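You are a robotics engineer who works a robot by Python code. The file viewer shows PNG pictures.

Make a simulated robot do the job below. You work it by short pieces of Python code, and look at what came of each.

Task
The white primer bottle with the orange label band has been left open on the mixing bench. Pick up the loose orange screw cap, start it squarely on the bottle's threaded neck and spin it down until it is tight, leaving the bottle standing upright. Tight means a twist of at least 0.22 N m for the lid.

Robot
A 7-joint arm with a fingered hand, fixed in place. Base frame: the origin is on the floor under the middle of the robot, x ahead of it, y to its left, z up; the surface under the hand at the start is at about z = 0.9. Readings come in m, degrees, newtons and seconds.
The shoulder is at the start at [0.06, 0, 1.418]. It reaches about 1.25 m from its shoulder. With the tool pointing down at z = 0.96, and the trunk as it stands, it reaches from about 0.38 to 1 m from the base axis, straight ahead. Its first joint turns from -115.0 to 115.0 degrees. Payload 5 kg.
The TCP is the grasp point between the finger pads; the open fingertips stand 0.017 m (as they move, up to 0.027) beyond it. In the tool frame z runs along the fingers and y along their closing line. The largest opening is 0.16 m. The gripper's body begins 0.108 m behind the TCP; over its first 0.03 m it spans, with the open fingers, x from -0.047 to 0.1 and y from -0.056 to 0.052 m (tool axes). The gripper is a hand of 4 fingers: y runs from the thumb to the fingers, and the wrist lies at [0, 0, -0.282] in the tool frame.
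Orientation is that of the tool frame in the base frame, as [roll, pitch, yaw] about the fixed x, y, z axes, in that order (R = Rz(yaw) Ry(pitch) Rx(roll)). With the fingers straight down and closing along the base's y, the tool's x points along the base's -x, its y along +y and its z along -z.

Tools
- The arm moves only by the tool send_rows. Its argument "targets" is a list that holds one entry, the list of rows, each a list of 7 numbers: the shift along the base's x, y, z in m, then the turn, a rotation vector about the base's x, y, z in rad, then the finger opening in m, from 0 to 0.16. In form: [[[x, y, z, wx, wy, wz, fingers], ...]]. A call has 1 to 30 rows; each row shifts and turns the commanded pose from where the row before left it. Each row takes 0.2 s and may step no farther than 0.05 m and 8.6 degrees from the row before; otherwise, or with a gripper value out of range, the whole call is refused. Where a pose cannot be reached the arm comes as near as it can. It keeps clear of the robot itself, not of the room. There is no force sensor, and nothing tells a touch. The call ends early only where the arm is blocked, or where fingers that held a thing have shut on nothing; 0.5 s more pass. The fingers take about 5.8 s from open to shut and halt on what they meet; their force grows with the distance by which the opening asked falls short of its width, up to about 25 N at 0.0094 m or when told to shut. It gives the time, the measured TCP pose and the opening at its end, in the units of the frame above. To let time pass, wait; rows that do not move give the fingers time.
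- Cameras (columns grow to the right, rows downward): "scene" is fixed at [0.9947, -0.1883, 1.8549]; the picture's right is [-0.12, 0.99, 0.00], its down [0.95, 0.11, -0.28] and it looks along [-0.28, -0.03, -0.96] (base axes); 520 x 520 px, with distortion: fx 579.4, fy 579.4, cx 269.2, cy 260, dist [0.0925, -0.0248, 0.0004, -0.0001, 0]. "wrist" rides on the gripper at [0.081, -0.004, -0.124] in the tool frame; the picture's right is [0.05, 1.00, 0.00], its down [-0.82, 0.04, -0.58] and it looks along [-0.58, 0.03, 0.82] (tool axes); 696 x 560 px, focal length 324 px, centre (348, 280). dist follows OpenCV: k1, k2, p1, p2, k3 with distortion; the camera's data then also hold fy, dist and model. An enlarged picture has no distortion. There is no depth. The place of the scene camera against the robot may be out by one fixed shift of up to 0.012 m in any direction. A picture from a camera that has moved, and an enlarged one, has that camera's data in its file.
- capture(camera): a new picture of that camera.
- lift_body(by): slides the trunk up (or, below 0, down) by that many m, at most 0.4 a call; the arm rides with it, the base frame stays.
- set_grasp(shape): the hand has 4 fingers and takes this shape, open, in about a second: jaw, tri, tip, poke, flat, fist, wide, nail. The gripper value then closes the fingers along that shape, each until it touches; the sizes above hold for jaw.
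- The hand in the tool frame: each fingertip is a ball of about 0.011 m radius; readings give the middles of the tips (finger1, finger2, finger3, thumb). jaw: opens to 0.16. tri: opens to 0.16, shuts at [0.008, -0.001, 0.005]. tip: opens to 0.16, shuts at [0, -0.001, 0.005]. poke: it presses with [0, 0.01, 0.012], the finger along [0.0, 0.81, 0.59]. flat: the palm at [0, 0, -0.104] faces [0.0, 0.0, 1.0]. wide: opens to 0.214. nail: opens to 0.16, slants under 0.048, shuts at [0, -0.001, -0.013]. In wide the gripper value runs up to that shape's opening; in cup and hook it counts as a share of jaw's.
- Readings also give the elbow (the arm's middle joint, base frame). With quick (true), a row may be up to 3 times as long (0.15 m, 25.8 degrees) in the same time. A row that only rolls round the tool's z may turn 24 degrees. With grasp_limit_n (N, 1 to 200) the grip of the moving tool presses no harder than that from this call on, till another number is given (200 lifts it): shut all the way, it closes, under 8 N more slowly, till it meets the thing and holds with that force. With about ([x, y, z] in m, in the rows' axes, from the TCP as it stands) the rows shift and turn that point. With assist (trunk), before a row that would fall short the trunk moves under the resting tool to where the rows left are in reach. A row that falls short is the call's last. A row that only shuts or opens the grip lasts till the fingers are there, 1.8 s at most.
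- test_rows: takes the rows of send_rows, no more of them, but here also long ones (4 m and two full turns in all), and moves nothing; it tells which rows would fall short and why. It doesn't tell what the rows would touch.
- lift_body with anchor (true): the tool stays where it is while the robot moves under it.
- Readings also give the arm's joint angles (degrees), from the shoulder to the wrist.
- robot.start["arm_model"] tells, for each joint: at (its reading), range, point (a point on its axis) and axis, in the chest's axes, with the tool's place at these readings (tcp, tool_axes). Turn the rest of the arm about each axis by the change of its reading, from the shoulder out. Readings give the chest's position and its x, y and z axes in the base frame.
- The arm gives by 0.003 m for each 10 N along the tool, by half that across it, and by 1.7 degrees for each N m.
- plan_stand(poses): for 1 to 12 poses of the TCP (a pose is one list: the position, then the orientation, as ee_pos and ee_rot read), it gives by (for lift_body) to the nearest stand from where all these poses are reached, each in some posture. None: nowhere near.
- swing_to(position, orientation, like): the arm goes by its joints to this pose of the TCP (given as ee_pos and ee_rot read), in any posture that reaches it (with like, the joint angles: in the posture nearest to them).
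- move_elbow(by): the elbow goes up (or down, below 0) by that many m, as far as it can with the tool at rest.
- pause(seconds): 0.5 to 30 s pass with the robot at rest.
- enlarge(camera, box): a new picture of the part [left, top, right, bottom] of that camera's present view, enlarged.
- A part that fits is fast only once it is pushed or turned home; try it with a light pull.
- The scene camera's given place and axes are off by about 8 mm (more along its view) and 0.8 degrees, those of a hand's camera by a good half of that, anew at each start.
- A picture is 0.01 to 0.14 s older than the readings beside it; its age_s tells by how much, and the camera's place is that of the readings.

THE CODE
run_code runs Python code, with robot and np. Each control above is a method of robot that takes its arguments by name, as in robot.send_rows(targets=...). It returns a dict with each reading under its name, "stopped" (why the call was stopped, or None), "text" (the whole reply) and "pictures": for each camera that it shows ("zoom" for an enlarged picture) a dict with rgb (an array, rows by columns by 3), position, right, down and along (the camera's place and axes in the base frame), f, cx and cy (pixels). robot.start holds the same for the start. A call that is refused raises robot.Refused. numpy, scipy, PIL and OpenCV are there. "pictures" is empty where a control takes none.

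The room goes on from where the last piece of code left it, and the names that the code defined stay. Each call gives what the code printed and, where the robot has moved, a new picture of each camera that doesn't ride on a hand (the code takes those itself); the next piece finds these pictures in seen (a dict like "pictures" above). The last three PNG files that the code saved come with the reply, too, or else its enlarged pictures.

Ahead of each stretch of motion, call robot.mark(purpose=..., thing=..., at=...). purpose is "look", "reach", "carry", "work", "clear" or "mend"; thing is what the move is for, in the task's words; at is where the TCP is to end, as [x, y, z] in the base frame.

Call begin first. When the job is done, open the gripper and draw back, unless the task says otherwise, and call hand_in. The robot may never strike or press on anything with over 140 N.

Request:
begin()

```text
The code runs in /workdir/runs/start0.
clock: 0.0
ee_pos: [0.654, -0.3386, 1.2567]
ee_rot: [-180.0, 0.1, -180.0]
finger_gap: 0.1599
shape: jaw
fingertips: [[0.0295, 0.09, 0.0073], [0.0007, 0.0898, 0.0064], [-0.0306, 0.09, 0.0069], [0.0003, -0.0923, 0.0044]]
joint angles: [31.4, 33.3, 2.4, 98.3, -1.8, 48.5, -118.3]
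elbow: [0.3278, -0.1603, 1.8085]
trunk travel left (down, up): [-0.773, 0.217]
chest position: [0.001, 0.0002, 1.4177]
chest axes: [[1.0, 0.0004, -0.0001], [-0.0004, 1.0, 0.0001], [0.0001, -0.0001, 1.0]]
at 0 s; pictures: scene
```

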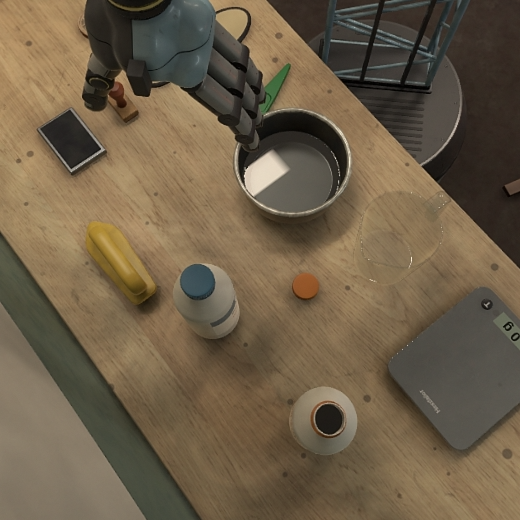

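```python
from PIL import Image
import json
print({k:(v if k not in('pictures','text') else None) for k,v in robot.start.items()})
s=robot.start['pictures']['scene']
print({k:v for k,v in s.items() if k!='rgb'})
w0=robot.capture(camera='wrist')['pictures']['wrist']
print({k:v for k,v in w0.items() if k!='rgb'})
Image.fromarray(w0['rgb']).save('w0.png')
zb=robot.enlarge(camera='scene',box=[274,370,374,470])['pictures']['zoom']
zc=robot.enlarge(camera='scene',box=[261,241,351,331])['pictures']['zoom']
print({k:v for k,v in zb.items() if k!='rgb'},zb['rgb'].shape)
print({k:v for k,v in zc.items() if k!='rgb'})
Image.fromarray(zb['rgb']).save('zb.png');Image.fromarray(zc['rgb']).save('zc.png')
```

```text
{'stopped': None, 'text': None, 'clock': 0.0, 'ee_pos': [0.654, -0.3386, 1.2567], 'ee_rot': [-180.0, 0.1, -180.0], 'finger_gap': 0.1599, 'shape': 'jaw', 'fingertips': [[0.0295, 0.09, 0.0073], [0.0007, 0.0898, 0.0064], [-0.0306, 0.09, 0.0069], [0.0003, -0.0923, 0.0044]], 'joint angles': [31.4, 33.3, 2.4, 98.3, -1.8, 48.5, -118.3], 'elbow': [0.3278, -0.1603, 1.8085], 'trunk travel left (down, up)': [-0.773, 0.217], 'chest position': [0.001, 0.0002, 1.4177], 'chest axes': [[1.0, 0.0004, -0.0001], [-0.0004, 1.0, 0.0001], [0.0001, -0.0001, 1.0]], 'pictures': None, 'arm_model': {'at': [31.43, 33.31, 2.38, 98.26, -1.76, 48.47, -118.29], 'range': [[-112.0, 112.0], [-18.0, 155.0], [-147.0, 147.0], [2.0, 147.0], [-164.0, 164.0], [-115.0, 115.0], [-172.0, 172.0]], 'point': [[0.0599, 0.0001, -0.0999], [0.0599, 0.0001, 0.0001], [0.13, -0.0428, 0.1252], [0.3255, -0.1601, 0.3936], [0.4473, -0.2272, 0.3282], [0.6539, -0.3383, 0.1205], [0.6539, -0.3383, 0.0505]], 'axis': [[0.0001, -0.0001, -1.0], [0.5215, 0.8532, 0.0], [0.4685, -0.2863, 0.8358], [0.4914, 0.8706, 0.0228], [0.6593, -0.3548,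 -0.6629], [0.4737, 0.8807, -0.0002], [0.0, -0.0003, -1.0]], 'slides': [False, False, False, False, False, False, False], 'tcp': [0.6539, -0.3384, -0.1613], 'tool_axes': [[-1.0, -0.0004, 0.0], [-0.0004, 1.0, -0.0003], [0.0, -0.0003, -1.0]]}}
{'position': array([ 0.9947, -0.1883,  1.8549]), 'right': array([-0.1159,  0.9933,  0.    ]), 'down': array([ 0.9541,  0.1114, -0.2781]), 'along': array([-0.2762, -0.0322, -0.9606]), 'f': 579.4, 'cx': 269.2, 'cy': 260.0, 'fy': 579.4, 'dist': array([ 0.0925, -0.0248,  0.0004, -0.0001,  0.    ]), 'model': 'radial', 'age_s': 0.042}
{'position': array([ 0.5737, -0.3422,  1.3796]), 'right': array([-5.180e-02,  9.986e-01,  2.000e-04]), 'down': array([0.8151, 0.0422, 0.5778]), 'along': array([ 0.577 ,  0.0301, -0.8163]), 'f': 323.6, 'cx': 348.0, 'cy': 280.0, 'age_s': 0.024}
{'position': array([ 0.9947, -0.1883,  1.8549]), 'right': array([-0.1159,  0.9933,  0.    ]), 'down': array([ 0.9541,  0.1114, -0.2781]), 'along': array([-0.2762, -0.0322, -0.9606]), 'f': 3031.9, 'cx': -25.0, 'cy': -569.0, 'age_s': 0.042} (520, 520, 3)
{'position': array([ 0.9947, -0.1883,  1.8549]), 'right': array([-0.1159,  0.9933,  0.    ]), 'down': array([ 0.9541,  0.1114, -0.2781]), 'along': array([-0.2762, -0.0322, -0.9606]), 'f': 3349.7, 'cx': 47.6, 'cy': 109.8, 'age_s': 0.042}
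at 0 s; pictures: w0.png, zb.png, zc.png
```

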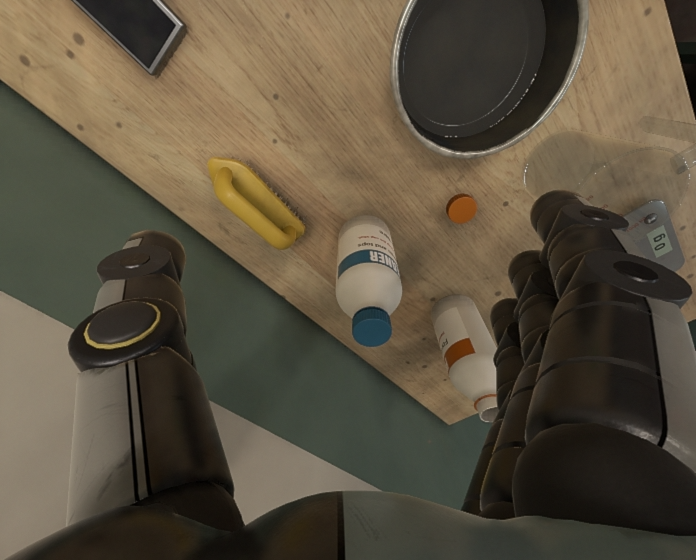

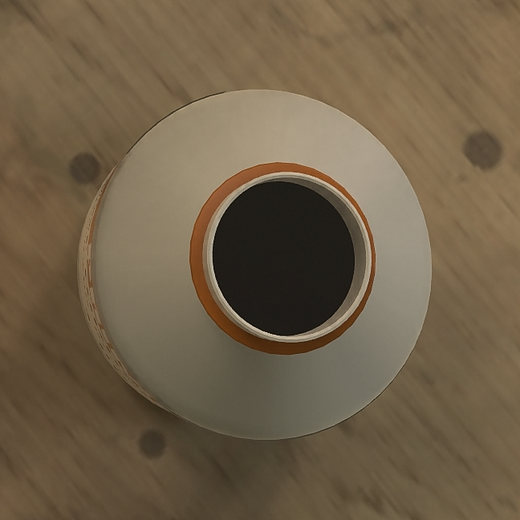

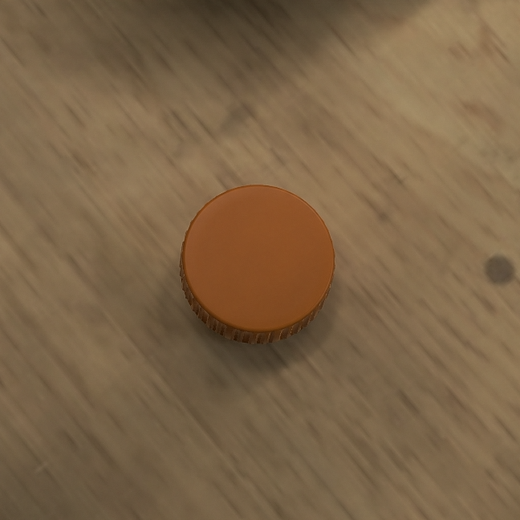

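```python
wb=robot.enlarge(camera='wrist',box=[395,285,540,430])['pictures']['zoom']
wc=robot.enlarge(camera='wrist',box=[411,158,511,258])['pictures']['zoom']
wh=robot.enlarge(camera='wrist',box=[295,205,445,355])['pictures']['zoom']
for n,p in(('wb',wb),('wc',wc),('wh',wh)):
    print({k:v for k,v in p.items() if k!='rgb'},p['rgb'].shape);Image.fromarray(p['rgb']).save(n+'.png')
```

```text
{'position': array([ 0.5737, -0.3422,  1.3796]), 'right': array([-5.180e-02,  9.986e-01,  2.000e-04]), 'down': array([0.8151, 0.0422, 0.5778]), 'along': array([ 0.577 ,  0.0301, -0.8163]), 'f': 1249.8, 'cx': -113.5, 'cy': -19.3, 'age_s': 0.024} (560, 696, 3)
{'position': array([ 0.5737, -0.3422,  1.3796]), 'right': array([-5.180e-02,  9.986e-01,  2.000e-04]), 'down': array([0.8151, 0.0422, 0.5778]), 'along': array([ 0.577 ,  0.0301, -0.8163]), 'f': 1812.2, 'cx': -284.8, 'cy': 683.2, 'age_s': 0.024} (560, 696, 3)
{'position': array([ 0.5737, -0.3422,  1.3796]), 'right': array([-5.180e-02,  9.986e-01,  2.000e-04]), 'down': array([0.8151, 0.0422, 0.5778]), 'along': array([ 0.577 ,  0.0301, -0.8163]), 'f': 1208.1, 'cx': 265.9, 'cy': 280.0, 'age_s': 0.024} (560, 696, 3)
at 0 s; pictures: wb.png, wc.png, wh.png
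```

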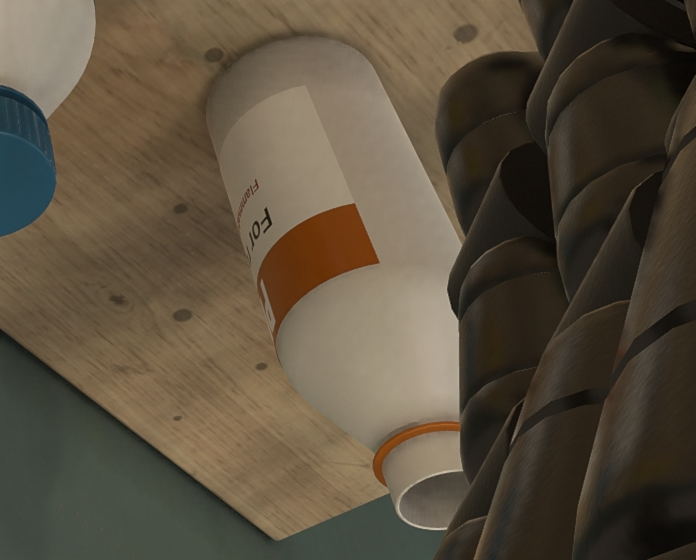

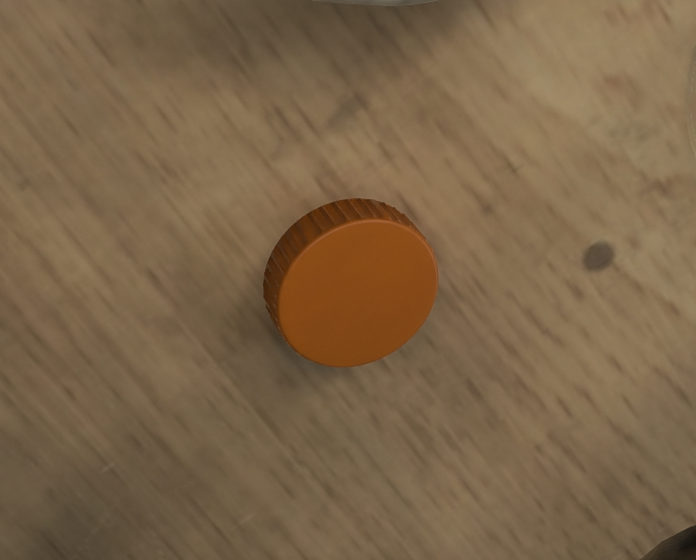

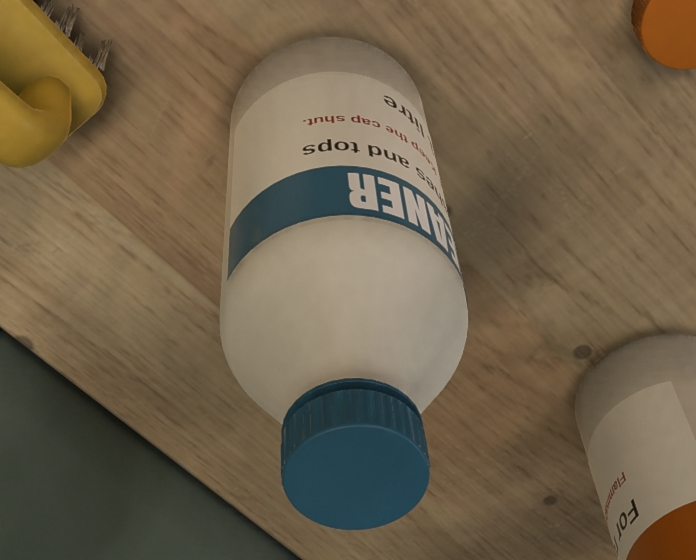

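```python
import cv2
from scipy.spatial.transform import Rotation as Rot
from scipy.optimize import least_squares
def ray(p,u,v):
    x=(u-p['cx'])/p['f'];y=(v-p['cy'])/p.get('fy',p['f'])
    if 'dist' in p:
        K=np.array([[p['f'],0,p['cx']],[0,p['fy'],p['cy']],[0,0,1]])
        x,y=cv2.undistortPoints(np.array([[[u,v]]],float),K,np.array(p['dist'])).ravel()
    d=p['along']+x*p['right']+y*p['down'];return np.array(p['position']),d/np.linalg.norm(d)
def onz(p,u,v,z):
    o,d=ray(p,u,v);return o+d*(z-o[2])/d[2]
def tri(*obs):
    A=np.zeros((3,3));b=np.zeros(3);rs=[ray(*o) for o in obs]
    for o,d in rs:
        M=np.eye(3)-np.outer(d,d);A+=M;b+=M@o
    X=np.linalg.solve(A,b)
    return X.round(4),[round(np.linalg.norm(np.cross(X-o,d)),4) for o,d in rs]
def proj(p,X):
    X=np.atleast_2d(X)-p['position'];z=X@p['along']
    return np.c_[p['cx']+p['f']*(X@p['right'])/z,p['cy']+p['f']*(X@p['down'])/z]
print('cap top',tri((zc,259.5,258),(wc,358,293)))
print('knot',tri((zc,499,270),(wc,598,256)))
print('knot2',tri((zb,84,168),(wb,214,55)))
print('knot3',tri((zb,483,149),(wb,466,33)))
print('neck',tri((zb,291,256),(wb,440,499)))
print('blue',tri((s,197,280),(wh,355,477)))
sz=robot.enlarge(camera='scene',box=[0,0,520,520])['pictures']['zoom']
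print({k:v for k,v in sz.items() if k!='rgb'})
z1=robot.enlarge(camera='scene',box=[160,220,460,520])['pictures']['zoom']
z2=robot.enlarge(camera='scene',box=[220,90,520,390])['pictures']['zoom']
Image.fromarray(z1['rgb']).resize((1040,1040)).save('z1.png');Image.fromarray(z2['rgb']).resize((1040,1040)).save('z2.png')
```

```text
cap top (array([ 0.7623, -0.1553,  0.9148]), [np.float64(0.0016), np.float64(0.0016)])
knot (array([ 0.7542, -0.0849,  0.8992]), [np.float64(0.0019), np.float64(0.0019)])
knot2 (array([ 0.9499, -0.1605,  0.8985]), [np.float64(0.0007), np.float64(0.0007)])
knot3 (array([ 0.9304, -0.0397,  0.8977]), [np.float64(0.0014), np.float64(0.0014)])
neck (array([ 0.9755, -0.1186,  1.1194]), [np.float64(0.0026), np.float64(0.0026)])
blue (array([ 0.8226, -0.3029,  1.125 ]), [np.float64(0.0003), np.float64(0.0003)])
{'position': array([ 0.9947, -0.1883,  1.8549]), 'right': array([-0.1159,  0.9933,  0.    ]), 'down': array([ 0.9541,  0.1114, -0.2781]), 'along': array([-0.2762, -0.0322, -0.9606]), 'f': 589.3, 'cx': 268.8, 'cy': 260.1, 'age_s': 0.042}
at 0 s; pictures: z1.png, z2.png
```

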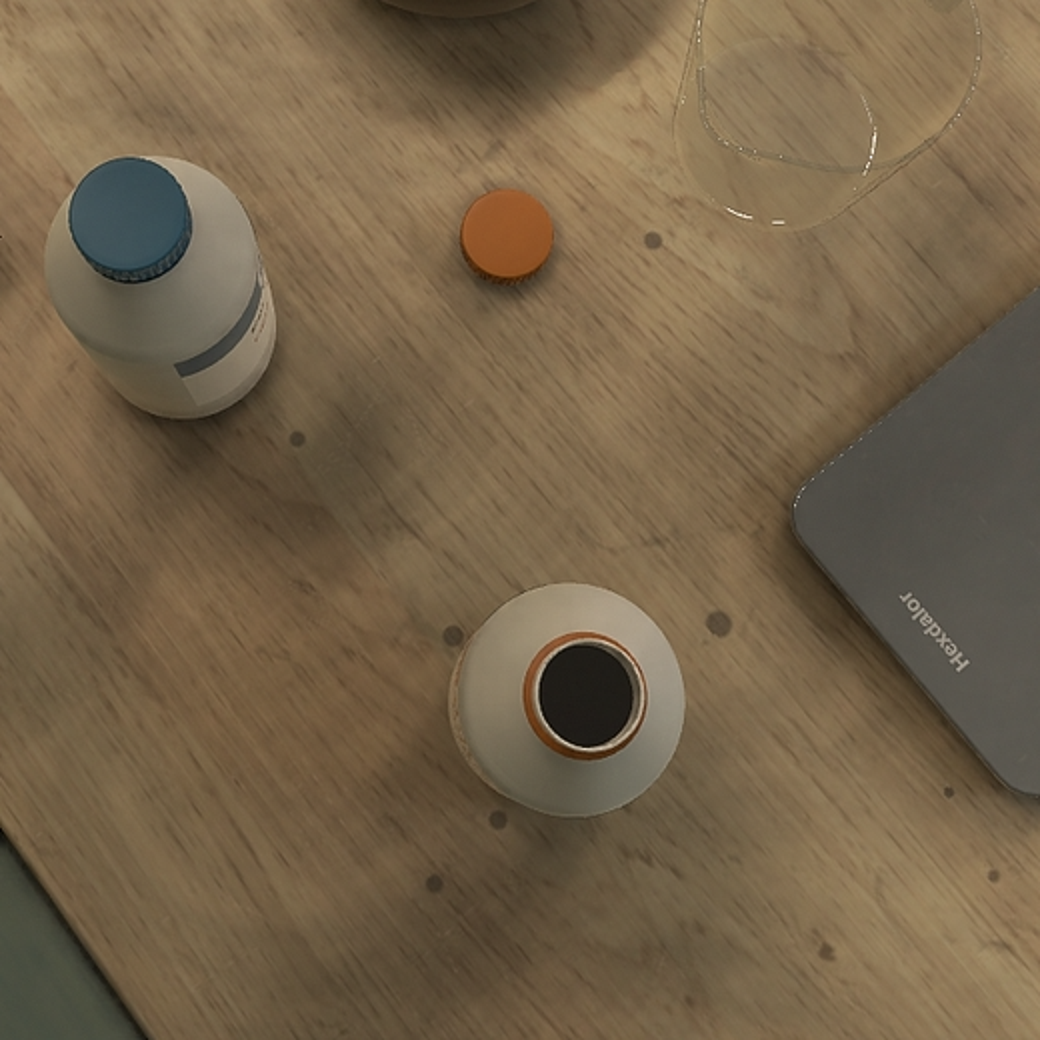

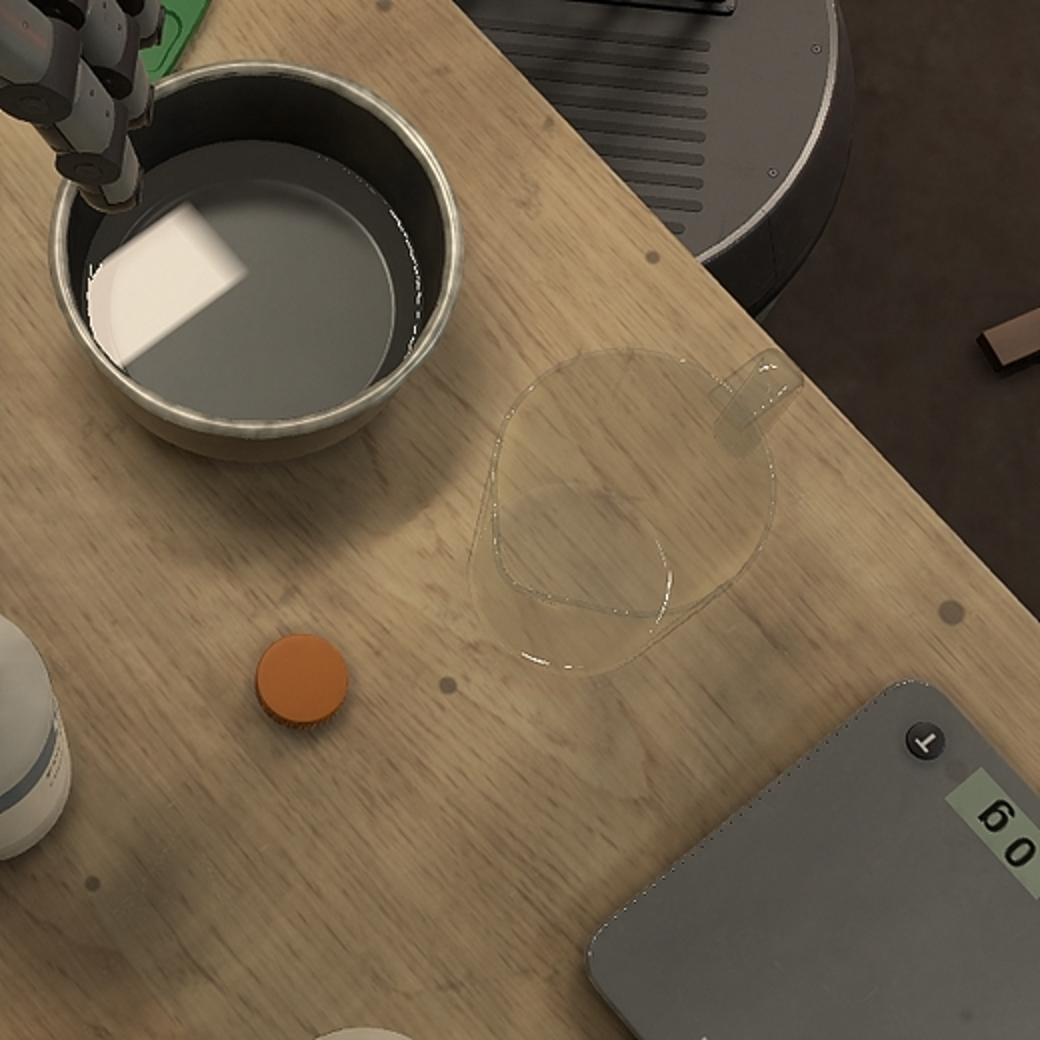

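```python
wj=robot.enlarge(camera='wrist',box=[496,70,696,270])['pictures']['zoom']
zh=robot.enlarge(camera='scene',box=[70,0,280,210])['pictures']['zoom']
wbowl=robot.enlarge(camera='wrist',box=[380,0,600,200])['pictures']['zoom']
for n,p in(('wj',wj),('zh',zh),('wbowl',wbowl)):
    Image.fromarray(p['rgb']).save(n+'.png')
for z in (0.97,0.99,1.01):
    print(z,'bowl',onz(z2,25,125,z).round(3),onz(z2,231,125,z).round(3),onz(z2,128,219,z).round(3),'| wrist',onz(w0,465,158,z).round(3),onz(w0,391,80,z).round(3))
for z in (1.0,1.03,1.06):
    print(z,'jug',[onz(z2,u/2,v/2,z).round(3) for u,v in((505,585),(495,460),(620,348),(776,490),(660,615))])
print('jug base',[onz(z2,u/2,v/2,0.9).round(3) for u,v in((468,570),(570,672),(672,580))])
```

```text
0.97 bowl [ 0.58  -0.297  0.97 ] [ 0.557 -0.101  0.97 ] [ 0.663 -0.189  0.97 ] | wrist [ 0.673 -0.194  0.97 ] [ 0.597 -0.294  0.97 ]
0.99 bowl [ 0.589 -0.294  0.99 ] [ 0.567 -0.103  0.99 ] [ 0.671 -0.189  0.99 ] | wrist [ 0.668 -0.201  0.99 ] [ 0.596 -0.297  0.99 ]
1.01 bowl [ 0.598 -0.292  1.01 ] [ 0.577 -0.105  1.01 ] [ 0.678 -0.189  1.01 ] | wrist [ 0.663 -0.208  1.01 ] [ 0.595 -0.299  1.01 ]
1.0 jug [array([ 0.73 , -0.073,  1.   ]), array([ 0.673, -0.081,  1.   ]), array([ 0.612, -0.029,  1.   ]), array([0.672, 0.044, 1.   ]), array([ 0.736, -0.004,  1.   ])]
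1.03 jug [array([ 0.74 , -0.077,  1.03 ]), array([ 0.684, -0.085,  1.03 ]), array([ 0.626, -0.034,  1.03 ]), array([0.684, 0.036, 1.03 ]), array([ 0.745, -0.011,  1.03 ])]
1.06 jug [array([ 0.749, -0.081,  1.06 ]), array([ 0.695, -0.089,  1.06 ]), array([ 0.639, -0.04 ,  1.06 ]), array([0.695, 0.028, 1.06 ]), array([ 0.754, -0.017,  1.06 ])]
jug base [array([ 0.694, -0.078,  0.9  ]), array([ 0.74 , -0.025,  0.9  ]), array([0.688, 0.022, 0.9  ])]
at 0 s; pictures: wj.png, zh.png, wbowl.png
```

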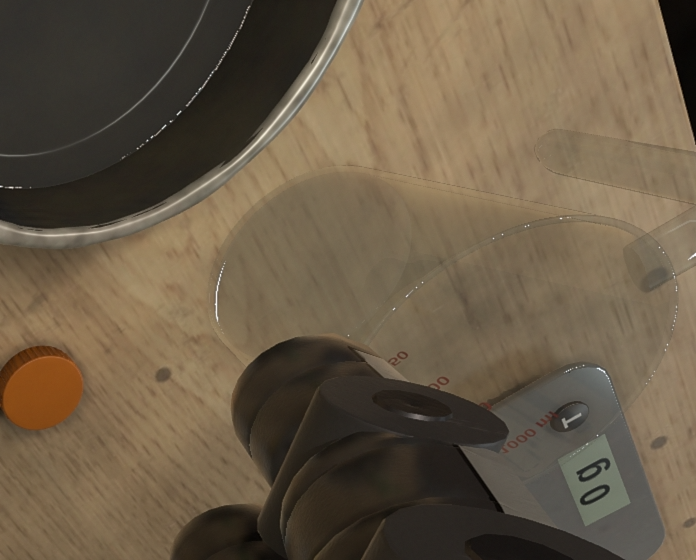

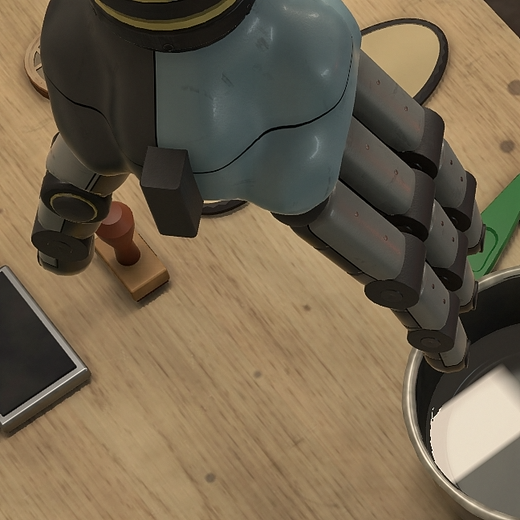

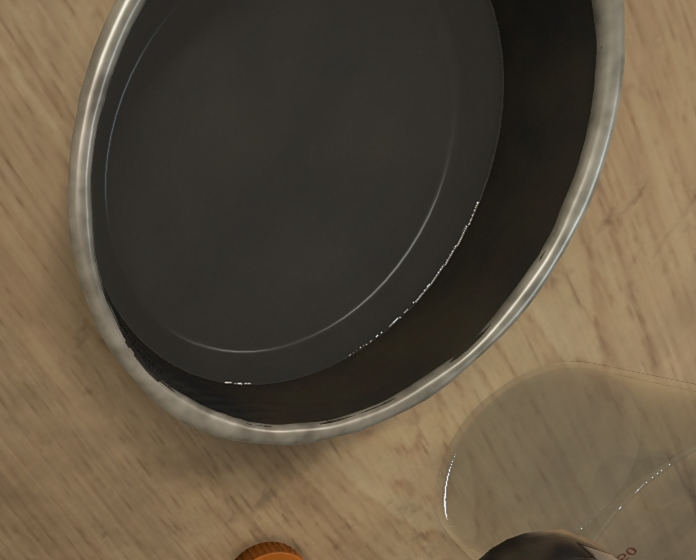

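```python
rimS=[(505,585),(497,530),(495,470),(510,415),(560,365),(620,348),(685,361),(750,420),(776,490),(762,550),(725,592),(660,615),(600,609),(545,599)]
rimW=[(378,333),(400,300),(440,267),(500,233),(560,216),(610,217),(650,240),(678,295),(672,340),(650,385)]
import matplotlib; matplotlib.use('Agg')
import matplotlib.pyplot as plt
fig,ax=plt.subplots(1,3,figsize=(15,5))
for a,z in zip(ax,(1.03,1.045,1.06)):
    A=np.array([onz(z2,u/2,v/2,z) for u,v in rimS]);B=np.array([onz(wj,u,v,z) for u,v in rimW])
    a.plot(A[:,0],A[:,1],'o-');a.plot(B[:,0],B[:,1],'x-');a.set_title(str(z));a.axis('equal');a.grid()
plt.savefig('jug.png')
for yaw in (60,70,80,90,100,-120):
    r=robot.test_rows(targets=[[[0.762-0.654,-0.155+0.3386,-0.09,0,0,np.radians(yaw),0.062],[0,0,-0.24,0,0,0,0.062]]])
    print(yaw,r['text'])
```

```text
Traceback (most recent call last):
  File "code5", line 4, in <module>
    import matplotlib; matplotlib.use('Agg')
    ^^^^^^^^^^^^^^^^^
ModuleNotFoundError: No module named 'matplotlib'
at 0 s; pictures: none, as the robot has not moved
```

```python
def m2p(X,c=(0.76,-0.15),sc=2000): return (int(450+(X[0]-c[0])*sc),int(450-(X[1]-c[1])*sc))
ims=[]
for z in (1.03,1.045,1.06):
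    im=np.full((900,900,3),255,np.uint8)
    A=np.array([onz(z2,u/2,v/2,z) for u,v in rimS]);B=np.array([onz(wj,u,v,z) for u,v in rimW])
    cv2.polylines(im,[np.array([m2p(a) for a in A])],True,(255,0,0),2);cv2.polylines(im,[np.array([m2p(a) for a in B])],False,(0,0,255),2)
    cv2.circle(im,m2p((0.762,-0.155)),44,(255,128,0),2)
    ims.append(im[:550,100:550])
Image.fromarray(np.hstack(ims)).save('jug.png')
for yaw in (60,70,80,90,100,-120):
    r=robot.test_rows(targets=[[[0.762-0.654,-0.155+0.3386,-0.09,0,0,np.radians(yaw),0.062],[0,0,-0.24,0,0,0,0.062]]])
    print(yaw,r['text'])
print(r.keys())
```

```text
60 every row is in reach
fingertips at the last pose, as now bent (base frame): [[0.669, -0.136, 0.92], [0.684, -0.11, 0.92], [0.699, -0.084, 0.92], [0.842, -0.201, 0.923]]
70 every row is in reach
fingertips at the last pose, as now bent (base frame): [[0.667, -0.152, 0.92], [0.677, -0.124, 0.92], [0.688, -0.096, 0.92], [0.848, -0.186, 0.923]]
80 every row is in reach
fingertips at the last pose, as now bent (base frame): [[0.668, -0.169, 0.92], [0.673, -0.139, 0.92], [0.679, -0.11, 0.92], [0.853, -0.171, 0.923]]
90 every row is in reach
fingertips at the last pose, as now bent (base frame): [[0.672, -0.185, 0.92], [0.672, -0.155, 0.92], [0.672, -0.125, 0.92], [0.854, -0.155, 0.923]]
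100 every row is in reach
fingertips at the last pose, as now bent (base frame): [[0.679, -0.2, 0.92], [0.673, -0.171, 0.92], [0.668, -0.141, 0.92], [0.853, -0.139, 0.923]]
-120 every row is in reach
fingertips at the last pose, as now bent (base frame): [[0.855, -0.174, 0.92], [0.84, -0.2, 0.92], [0.825, -0.226, 0.92], [0.682, -0.109, 0.923]]
dict_keys(['stopped', 'text', 'every row is in reach', 'fingertips at the last pose, as now bent (base frame)', 'pictures'])
at 0 s; pictures: scene, jug.png
```

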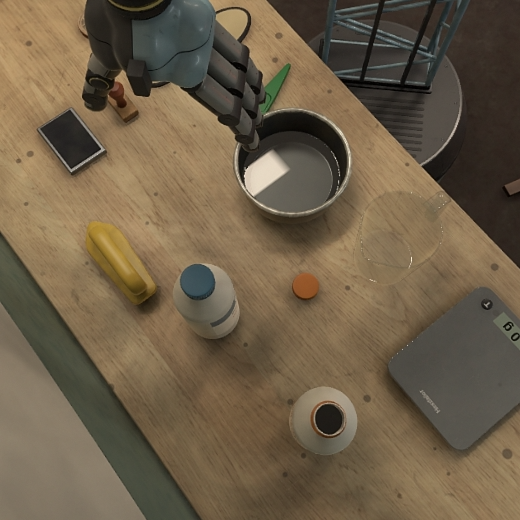

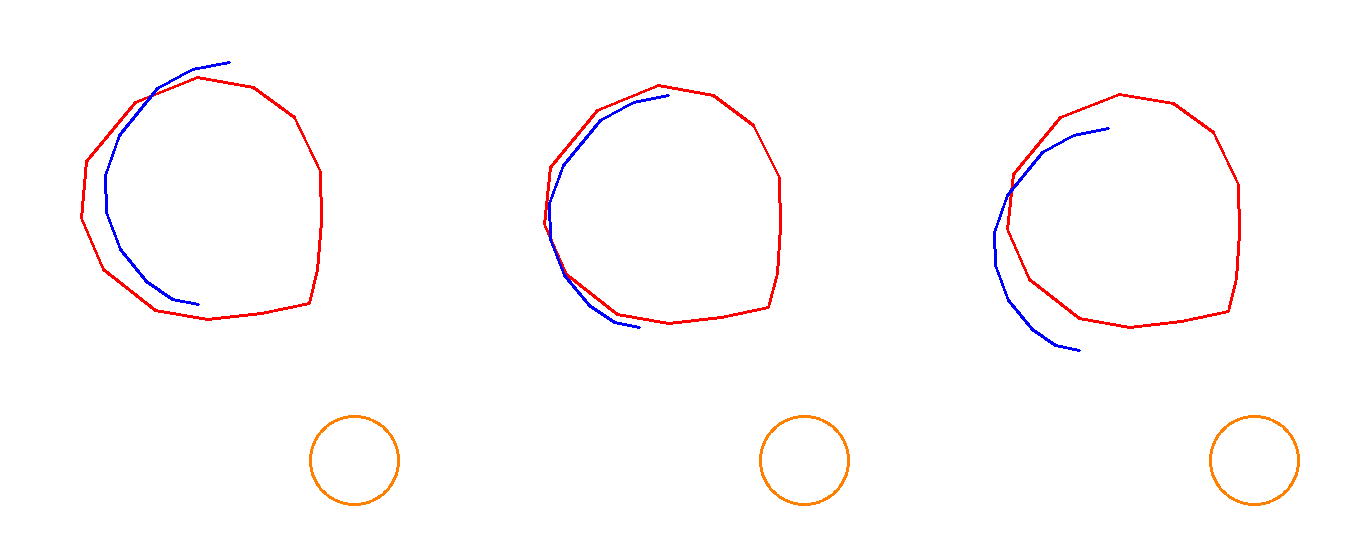

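```python
R0=Rot.from_euler('xyz',[180,0,180],degrees=True)
cmd={'p':np.array([0.654,-0.3386,1.2567]),'yaw':0.0,'g':0.16}
log=[]
def show(r):
    print({k:r.get(k) for k in('stopped','clock','ee_pos','ee_rot','finger_gap','fingertips','joint angles','elbow','chest position')})
def rows_to(p,yaw,g,n,st=None):
    st=st or cmd
    d=(np.array(p)-st['p'])/n;w=np.radians(yaw-st['yaw'])/n
    return [[*map(float,d),0,0,float(w),float(st['g']+(g-st['g'])*(i+1)/n)] for i in range(n)]
def send(rows,**kw):
    r=robot.send_rows(targets=[rows],**kw)
    a=np.array(rows);cmd['p']=cmd['p']+a[:,:3].sum(0);cmd['yaw']+=np.degrees(a[:,5].sum());cmd['g']=a[-1,6]
    log.append(r);show(r);print('cmd',cmd);return r
def go(p,yaw,g,n,**kw): return send(rows_to(p,yaw,g,n),**kw)
def cap_(cam,name=None):
    p=robot.capture(camera=cam)['pictures'][cam]
    if name: Image.fromarray(p['rgb']).save(name+'.png')
    return p
def zoom_at(cam,full,X,half,name=None):
    u,v=proj(full,X)[0];H,W=full['rgb'].shape[:2]
    u=np.clip(u,half,W-half);v=np.clip(v,half,H-half)
    p=robot.enlarge(camera=cam,box=[int(u-half),int(v-half),int(u+half),int(v+half)])['pictures']['zoom']
    if name: Image.fromarray(p['rgb']).save(name+'.png')
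    return p
CAP=np.array([0.7623,-0.1553,0.916]);NECK=np.array([0.9755,-0.1186,1.1194])
robot.mark(purpose='reach',thing='orange screw cap',at=[0.762,-0.155,0.927])
r=go([0.70,-0.26,1.225],32,0.12,8)
w1=cap_('wrist','w1');w1b=zoom_at('wrist',w1,NECK,50,'w1b');w1c=zoom_at('wrist',w1,CAP,50,'w1c')
```

```text
{'stopped': None, 'clock': 2.1, 'ee_pos': [0.6995, -0.2608, 1.2266], 'ee_rot': [-179.9, -0.1, -147.7], 'finger_gap': 0.1215, 'fingertips': [[0.0299, 0.0689, 0.0059], [-0.0003, 0.0699, 0.0055], [-0.0305, 0.07, 0.0056], [-0.0001, -0.0742, 0.0036]], 'joint angles': [29.9, 36.5, 10.6, 98.1, -9.0, 46.2, -137.3], 'elbow': [0.3477, -0.1566, 1.7931], 'chest position': [0.001, 0.0001, 1.4177]}
cmd {'p': array([ 0.7  , -0.26 ,  1.225]), 'yaw': np.float64(32.0), 'g': np.float64(0.12)}
at 2 s; pictures: scene, w1.png, w1b.png, w1c.png
```

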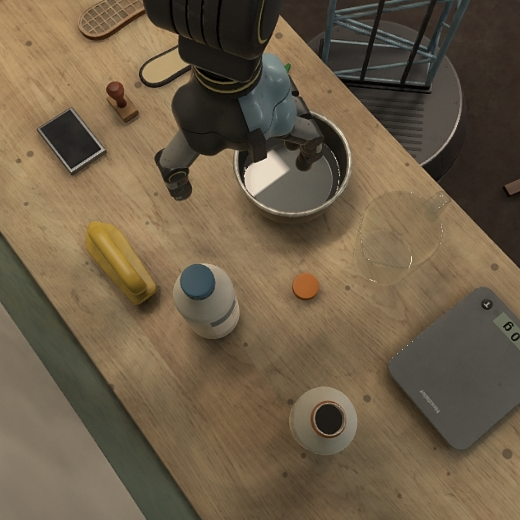

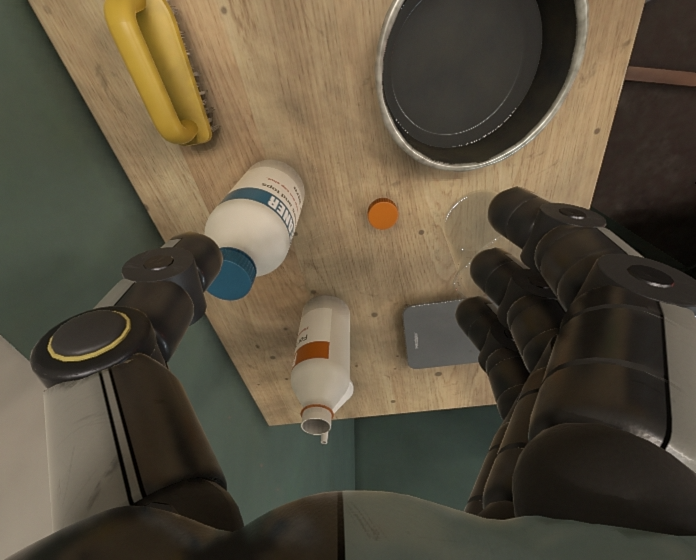

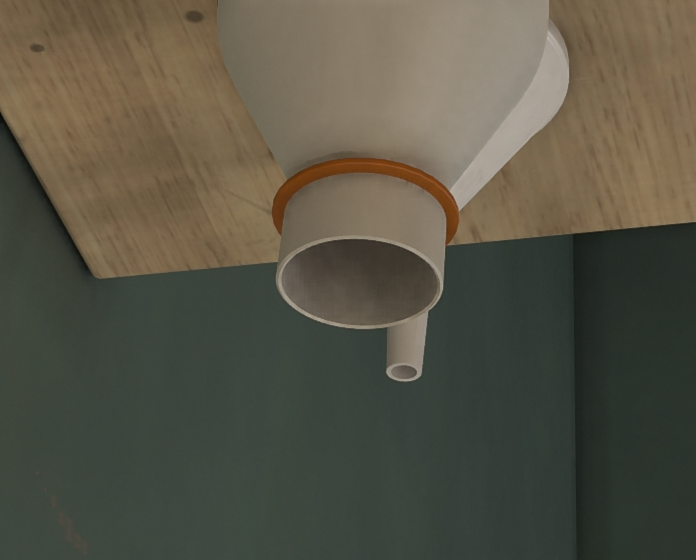

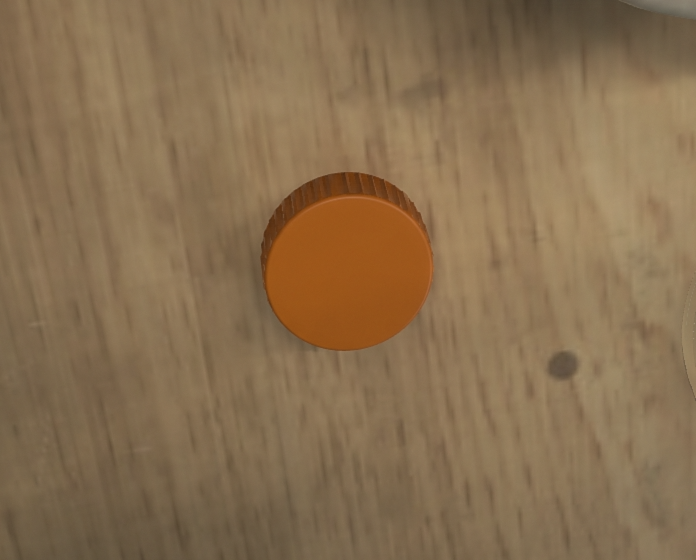

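```python
r1=r
def tiles(boxes,cam='wrist'): return [robot.enlarge(camera=cam,box=b)['pictures']['zoom'] for b in boxes]
t1=tiles([[230,140,480,340],[220,260,470,460],[180,0,430,200],[440,0,690,200]])
ts=tiles([[160,220,340,400],[300,220,480,400],[160,340,340,520],[320,340,500,520],[0,100,200,300],[60,260,260,460]],'scene')
r2=go([0.7623,-0.1553,1.14],82,0.066,10)
w2=cap_('wrist','w2');w2c=zoom_at('wrist',w2,CAP,50,'w2c')
zh2=robot.enlarge(camera='scene',box=[190,50,450,310])['pictures']['zoom'];Image.fromarray(zh2['rgb']).resize((1040,1040)).save('zh2.png')
```

```text
{'stopped': None, 'clock': 4.6, 'ee_pos': [0.7595, -0.153, 1.1405], 'ee_rot': [179.8, 0.0, -97.7], 'finger_gap': 0.0673, 'fingertips': [[0.03, 0.0439, 0.0066], [0.0002, 0.0442, 0.0058], [-0.0299, 0.0441, 0.0053], [0.0003, -0.0465, 0.0036]], 'joint angles': [31.9, 48.6, 28.4, 93.9, -30.2, 45.5, -162.2], 'elbow': [0.4068, -0.1914, 1.7209], 'chest position': [-0.0002, -0.0004, 1.4181]}
cmd {'p': array([ 0.7623, -0.1553,  1.14  ]), 'yaw': np.float64(82.0), 'g': np.float64(0.066)}
at 5 s; pictures: scene, w2.png, w2c.png, zh2.png
```

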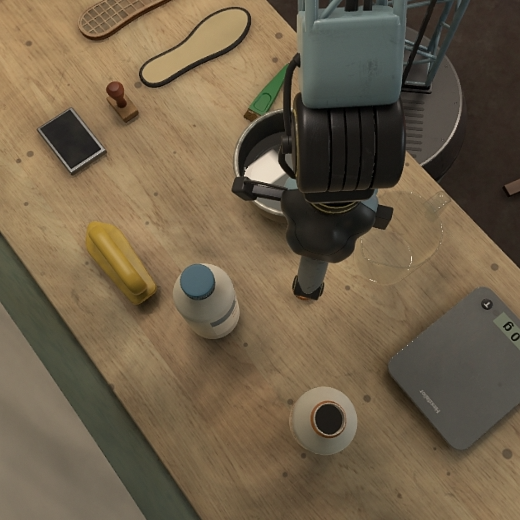

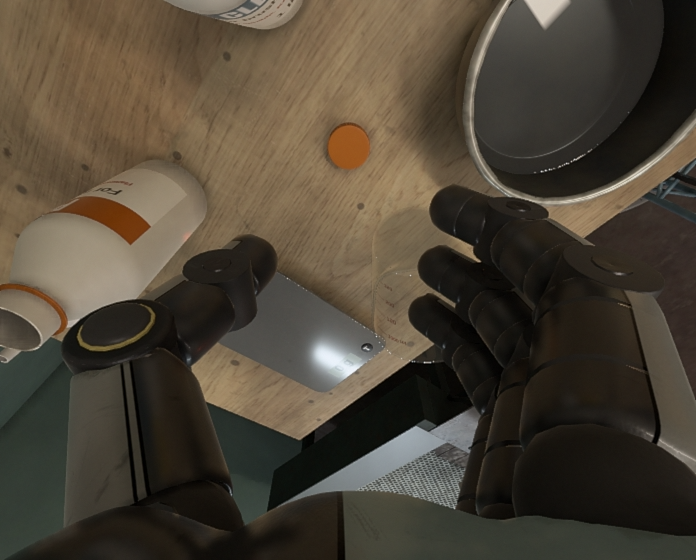

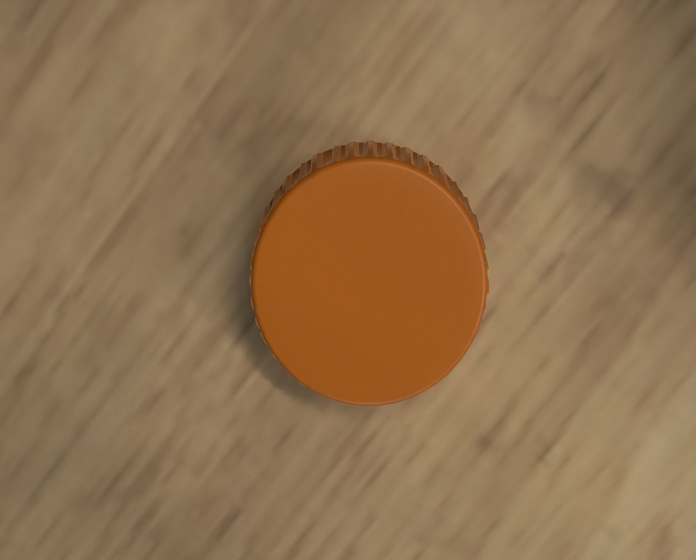

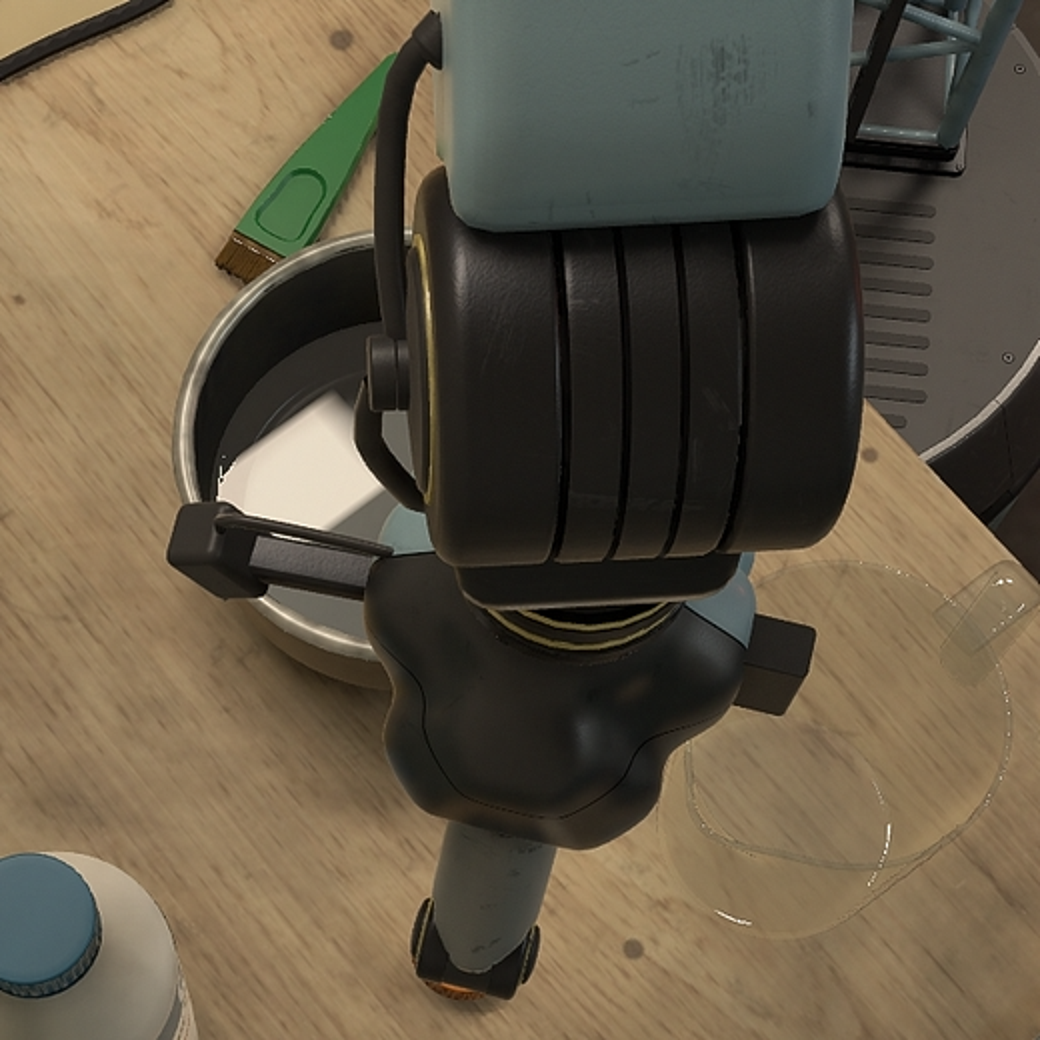

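```python
def pose(r): return np.array(r['ee_pos']),Rot.from_euler('xyz',r['ee_rot'],degrees=True).as_matrix()
def tool_plane(p,r,u,v,ax,val):
    o,d=ray(p,u,v);t,R=pose(r);o=R.T@(o-t);d=R.T@d;return (o+d*(val-o[ax])/d[ax]).round(4)
print('PIP',tool_plane(w2,r2,612,266,0,0.043),'outer',tool_plane(w2,r2,663,280,0,0.043),'DIP',tool_plane(w2,r2,520,208,0,0.042))
print('thumb PIP',tool_plane(w2,r2,118,325,0,0.014),'outer',tool_plane(w2,r2,64,345,0,0.014))
t2=tiles([[220,40,470,240],[0,0,250,200],[0,140,250,340],[210,260,460,460]])
w2b=robot.enlarge(camera='wrist',box=[0,265,124,365])['pictures']['zoom'];Image.fromarray(w2b['rgb']).save('w2b.png')
for p,rr in((w0,robot.start),(w1,r1),(w2,r2)):
    t,R=pose(rr);print((R.T@(p['position']-t)).round(4),(R.T@p['along']).round(4),(R.T@p['right']).round(4))
X0,Y0,RES,NX,NY=0.5,-0.55,0.0005,1400,1400
gx,gy=np.meshgrid(X0+RES*np.arange(NX),Y0+RES*np.arange(NY))
def ortho(p,z=0.9):
    P=np.c_[gx.ravel(),gy.ravel(),np.full(gx.size,z)];uv=(proj(p,P)-0.5).astype(np.float32)
    im=cv2.remap(p['rgb'],uv[:,0].reshape(NY,NX),uv[:,1].reshape(NY,NX),cv2.INTER_LINEAR)
    return im
def mosaic(ps,z=0.9):
    out=np.zeros((NY,NX,3),np.uint8)
    for p in ps:
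        im=ortho(p,z);m=cv2.erode((im.sum(2)>0).astype(np.uint8),np.ones((5,5)))>0;out[m]=im[m]
    return out
M=[mosaic([sz,z1,z2]+ts),mosaic([w0,wbowl,wj,wh,wb,wc]),mosaic([w1]+t1),mosaic([w2]+t2)]
Image.fromarray(np.vstack([np.hstack(M[:2]),np.hstack(M[2:])])).resize((1400,1400)).save('M.png')
```

```text
PIP [ 0.043   0.059  -0.0578] outer [ 0.043   0.0672 -0.0631] DIP [ 0.042   0.0534 -0.0211]
thumb PIP [ 0.014  -0.0687 -0.0535] outer [ 0.014  -0.0781 -0.0617]
[ 0.0801 -0.0036 -0.123 ] [-0.5756  0.0301  0.8173] [ 5.180e-02  9.986e-01 -3.000e-04]
[ 0.0826 -0.004  -0.1221] [-0.577   0.0287  0.8162] [0.0514 0.9987 0.0012]
[ 0.0814 -0.0057 -0.1224] [-0.575   0.0295  0.8176] [ 0.0485  0.9988 -0.002 ]
at 5 s; pictures: w2b.png, M.png
```

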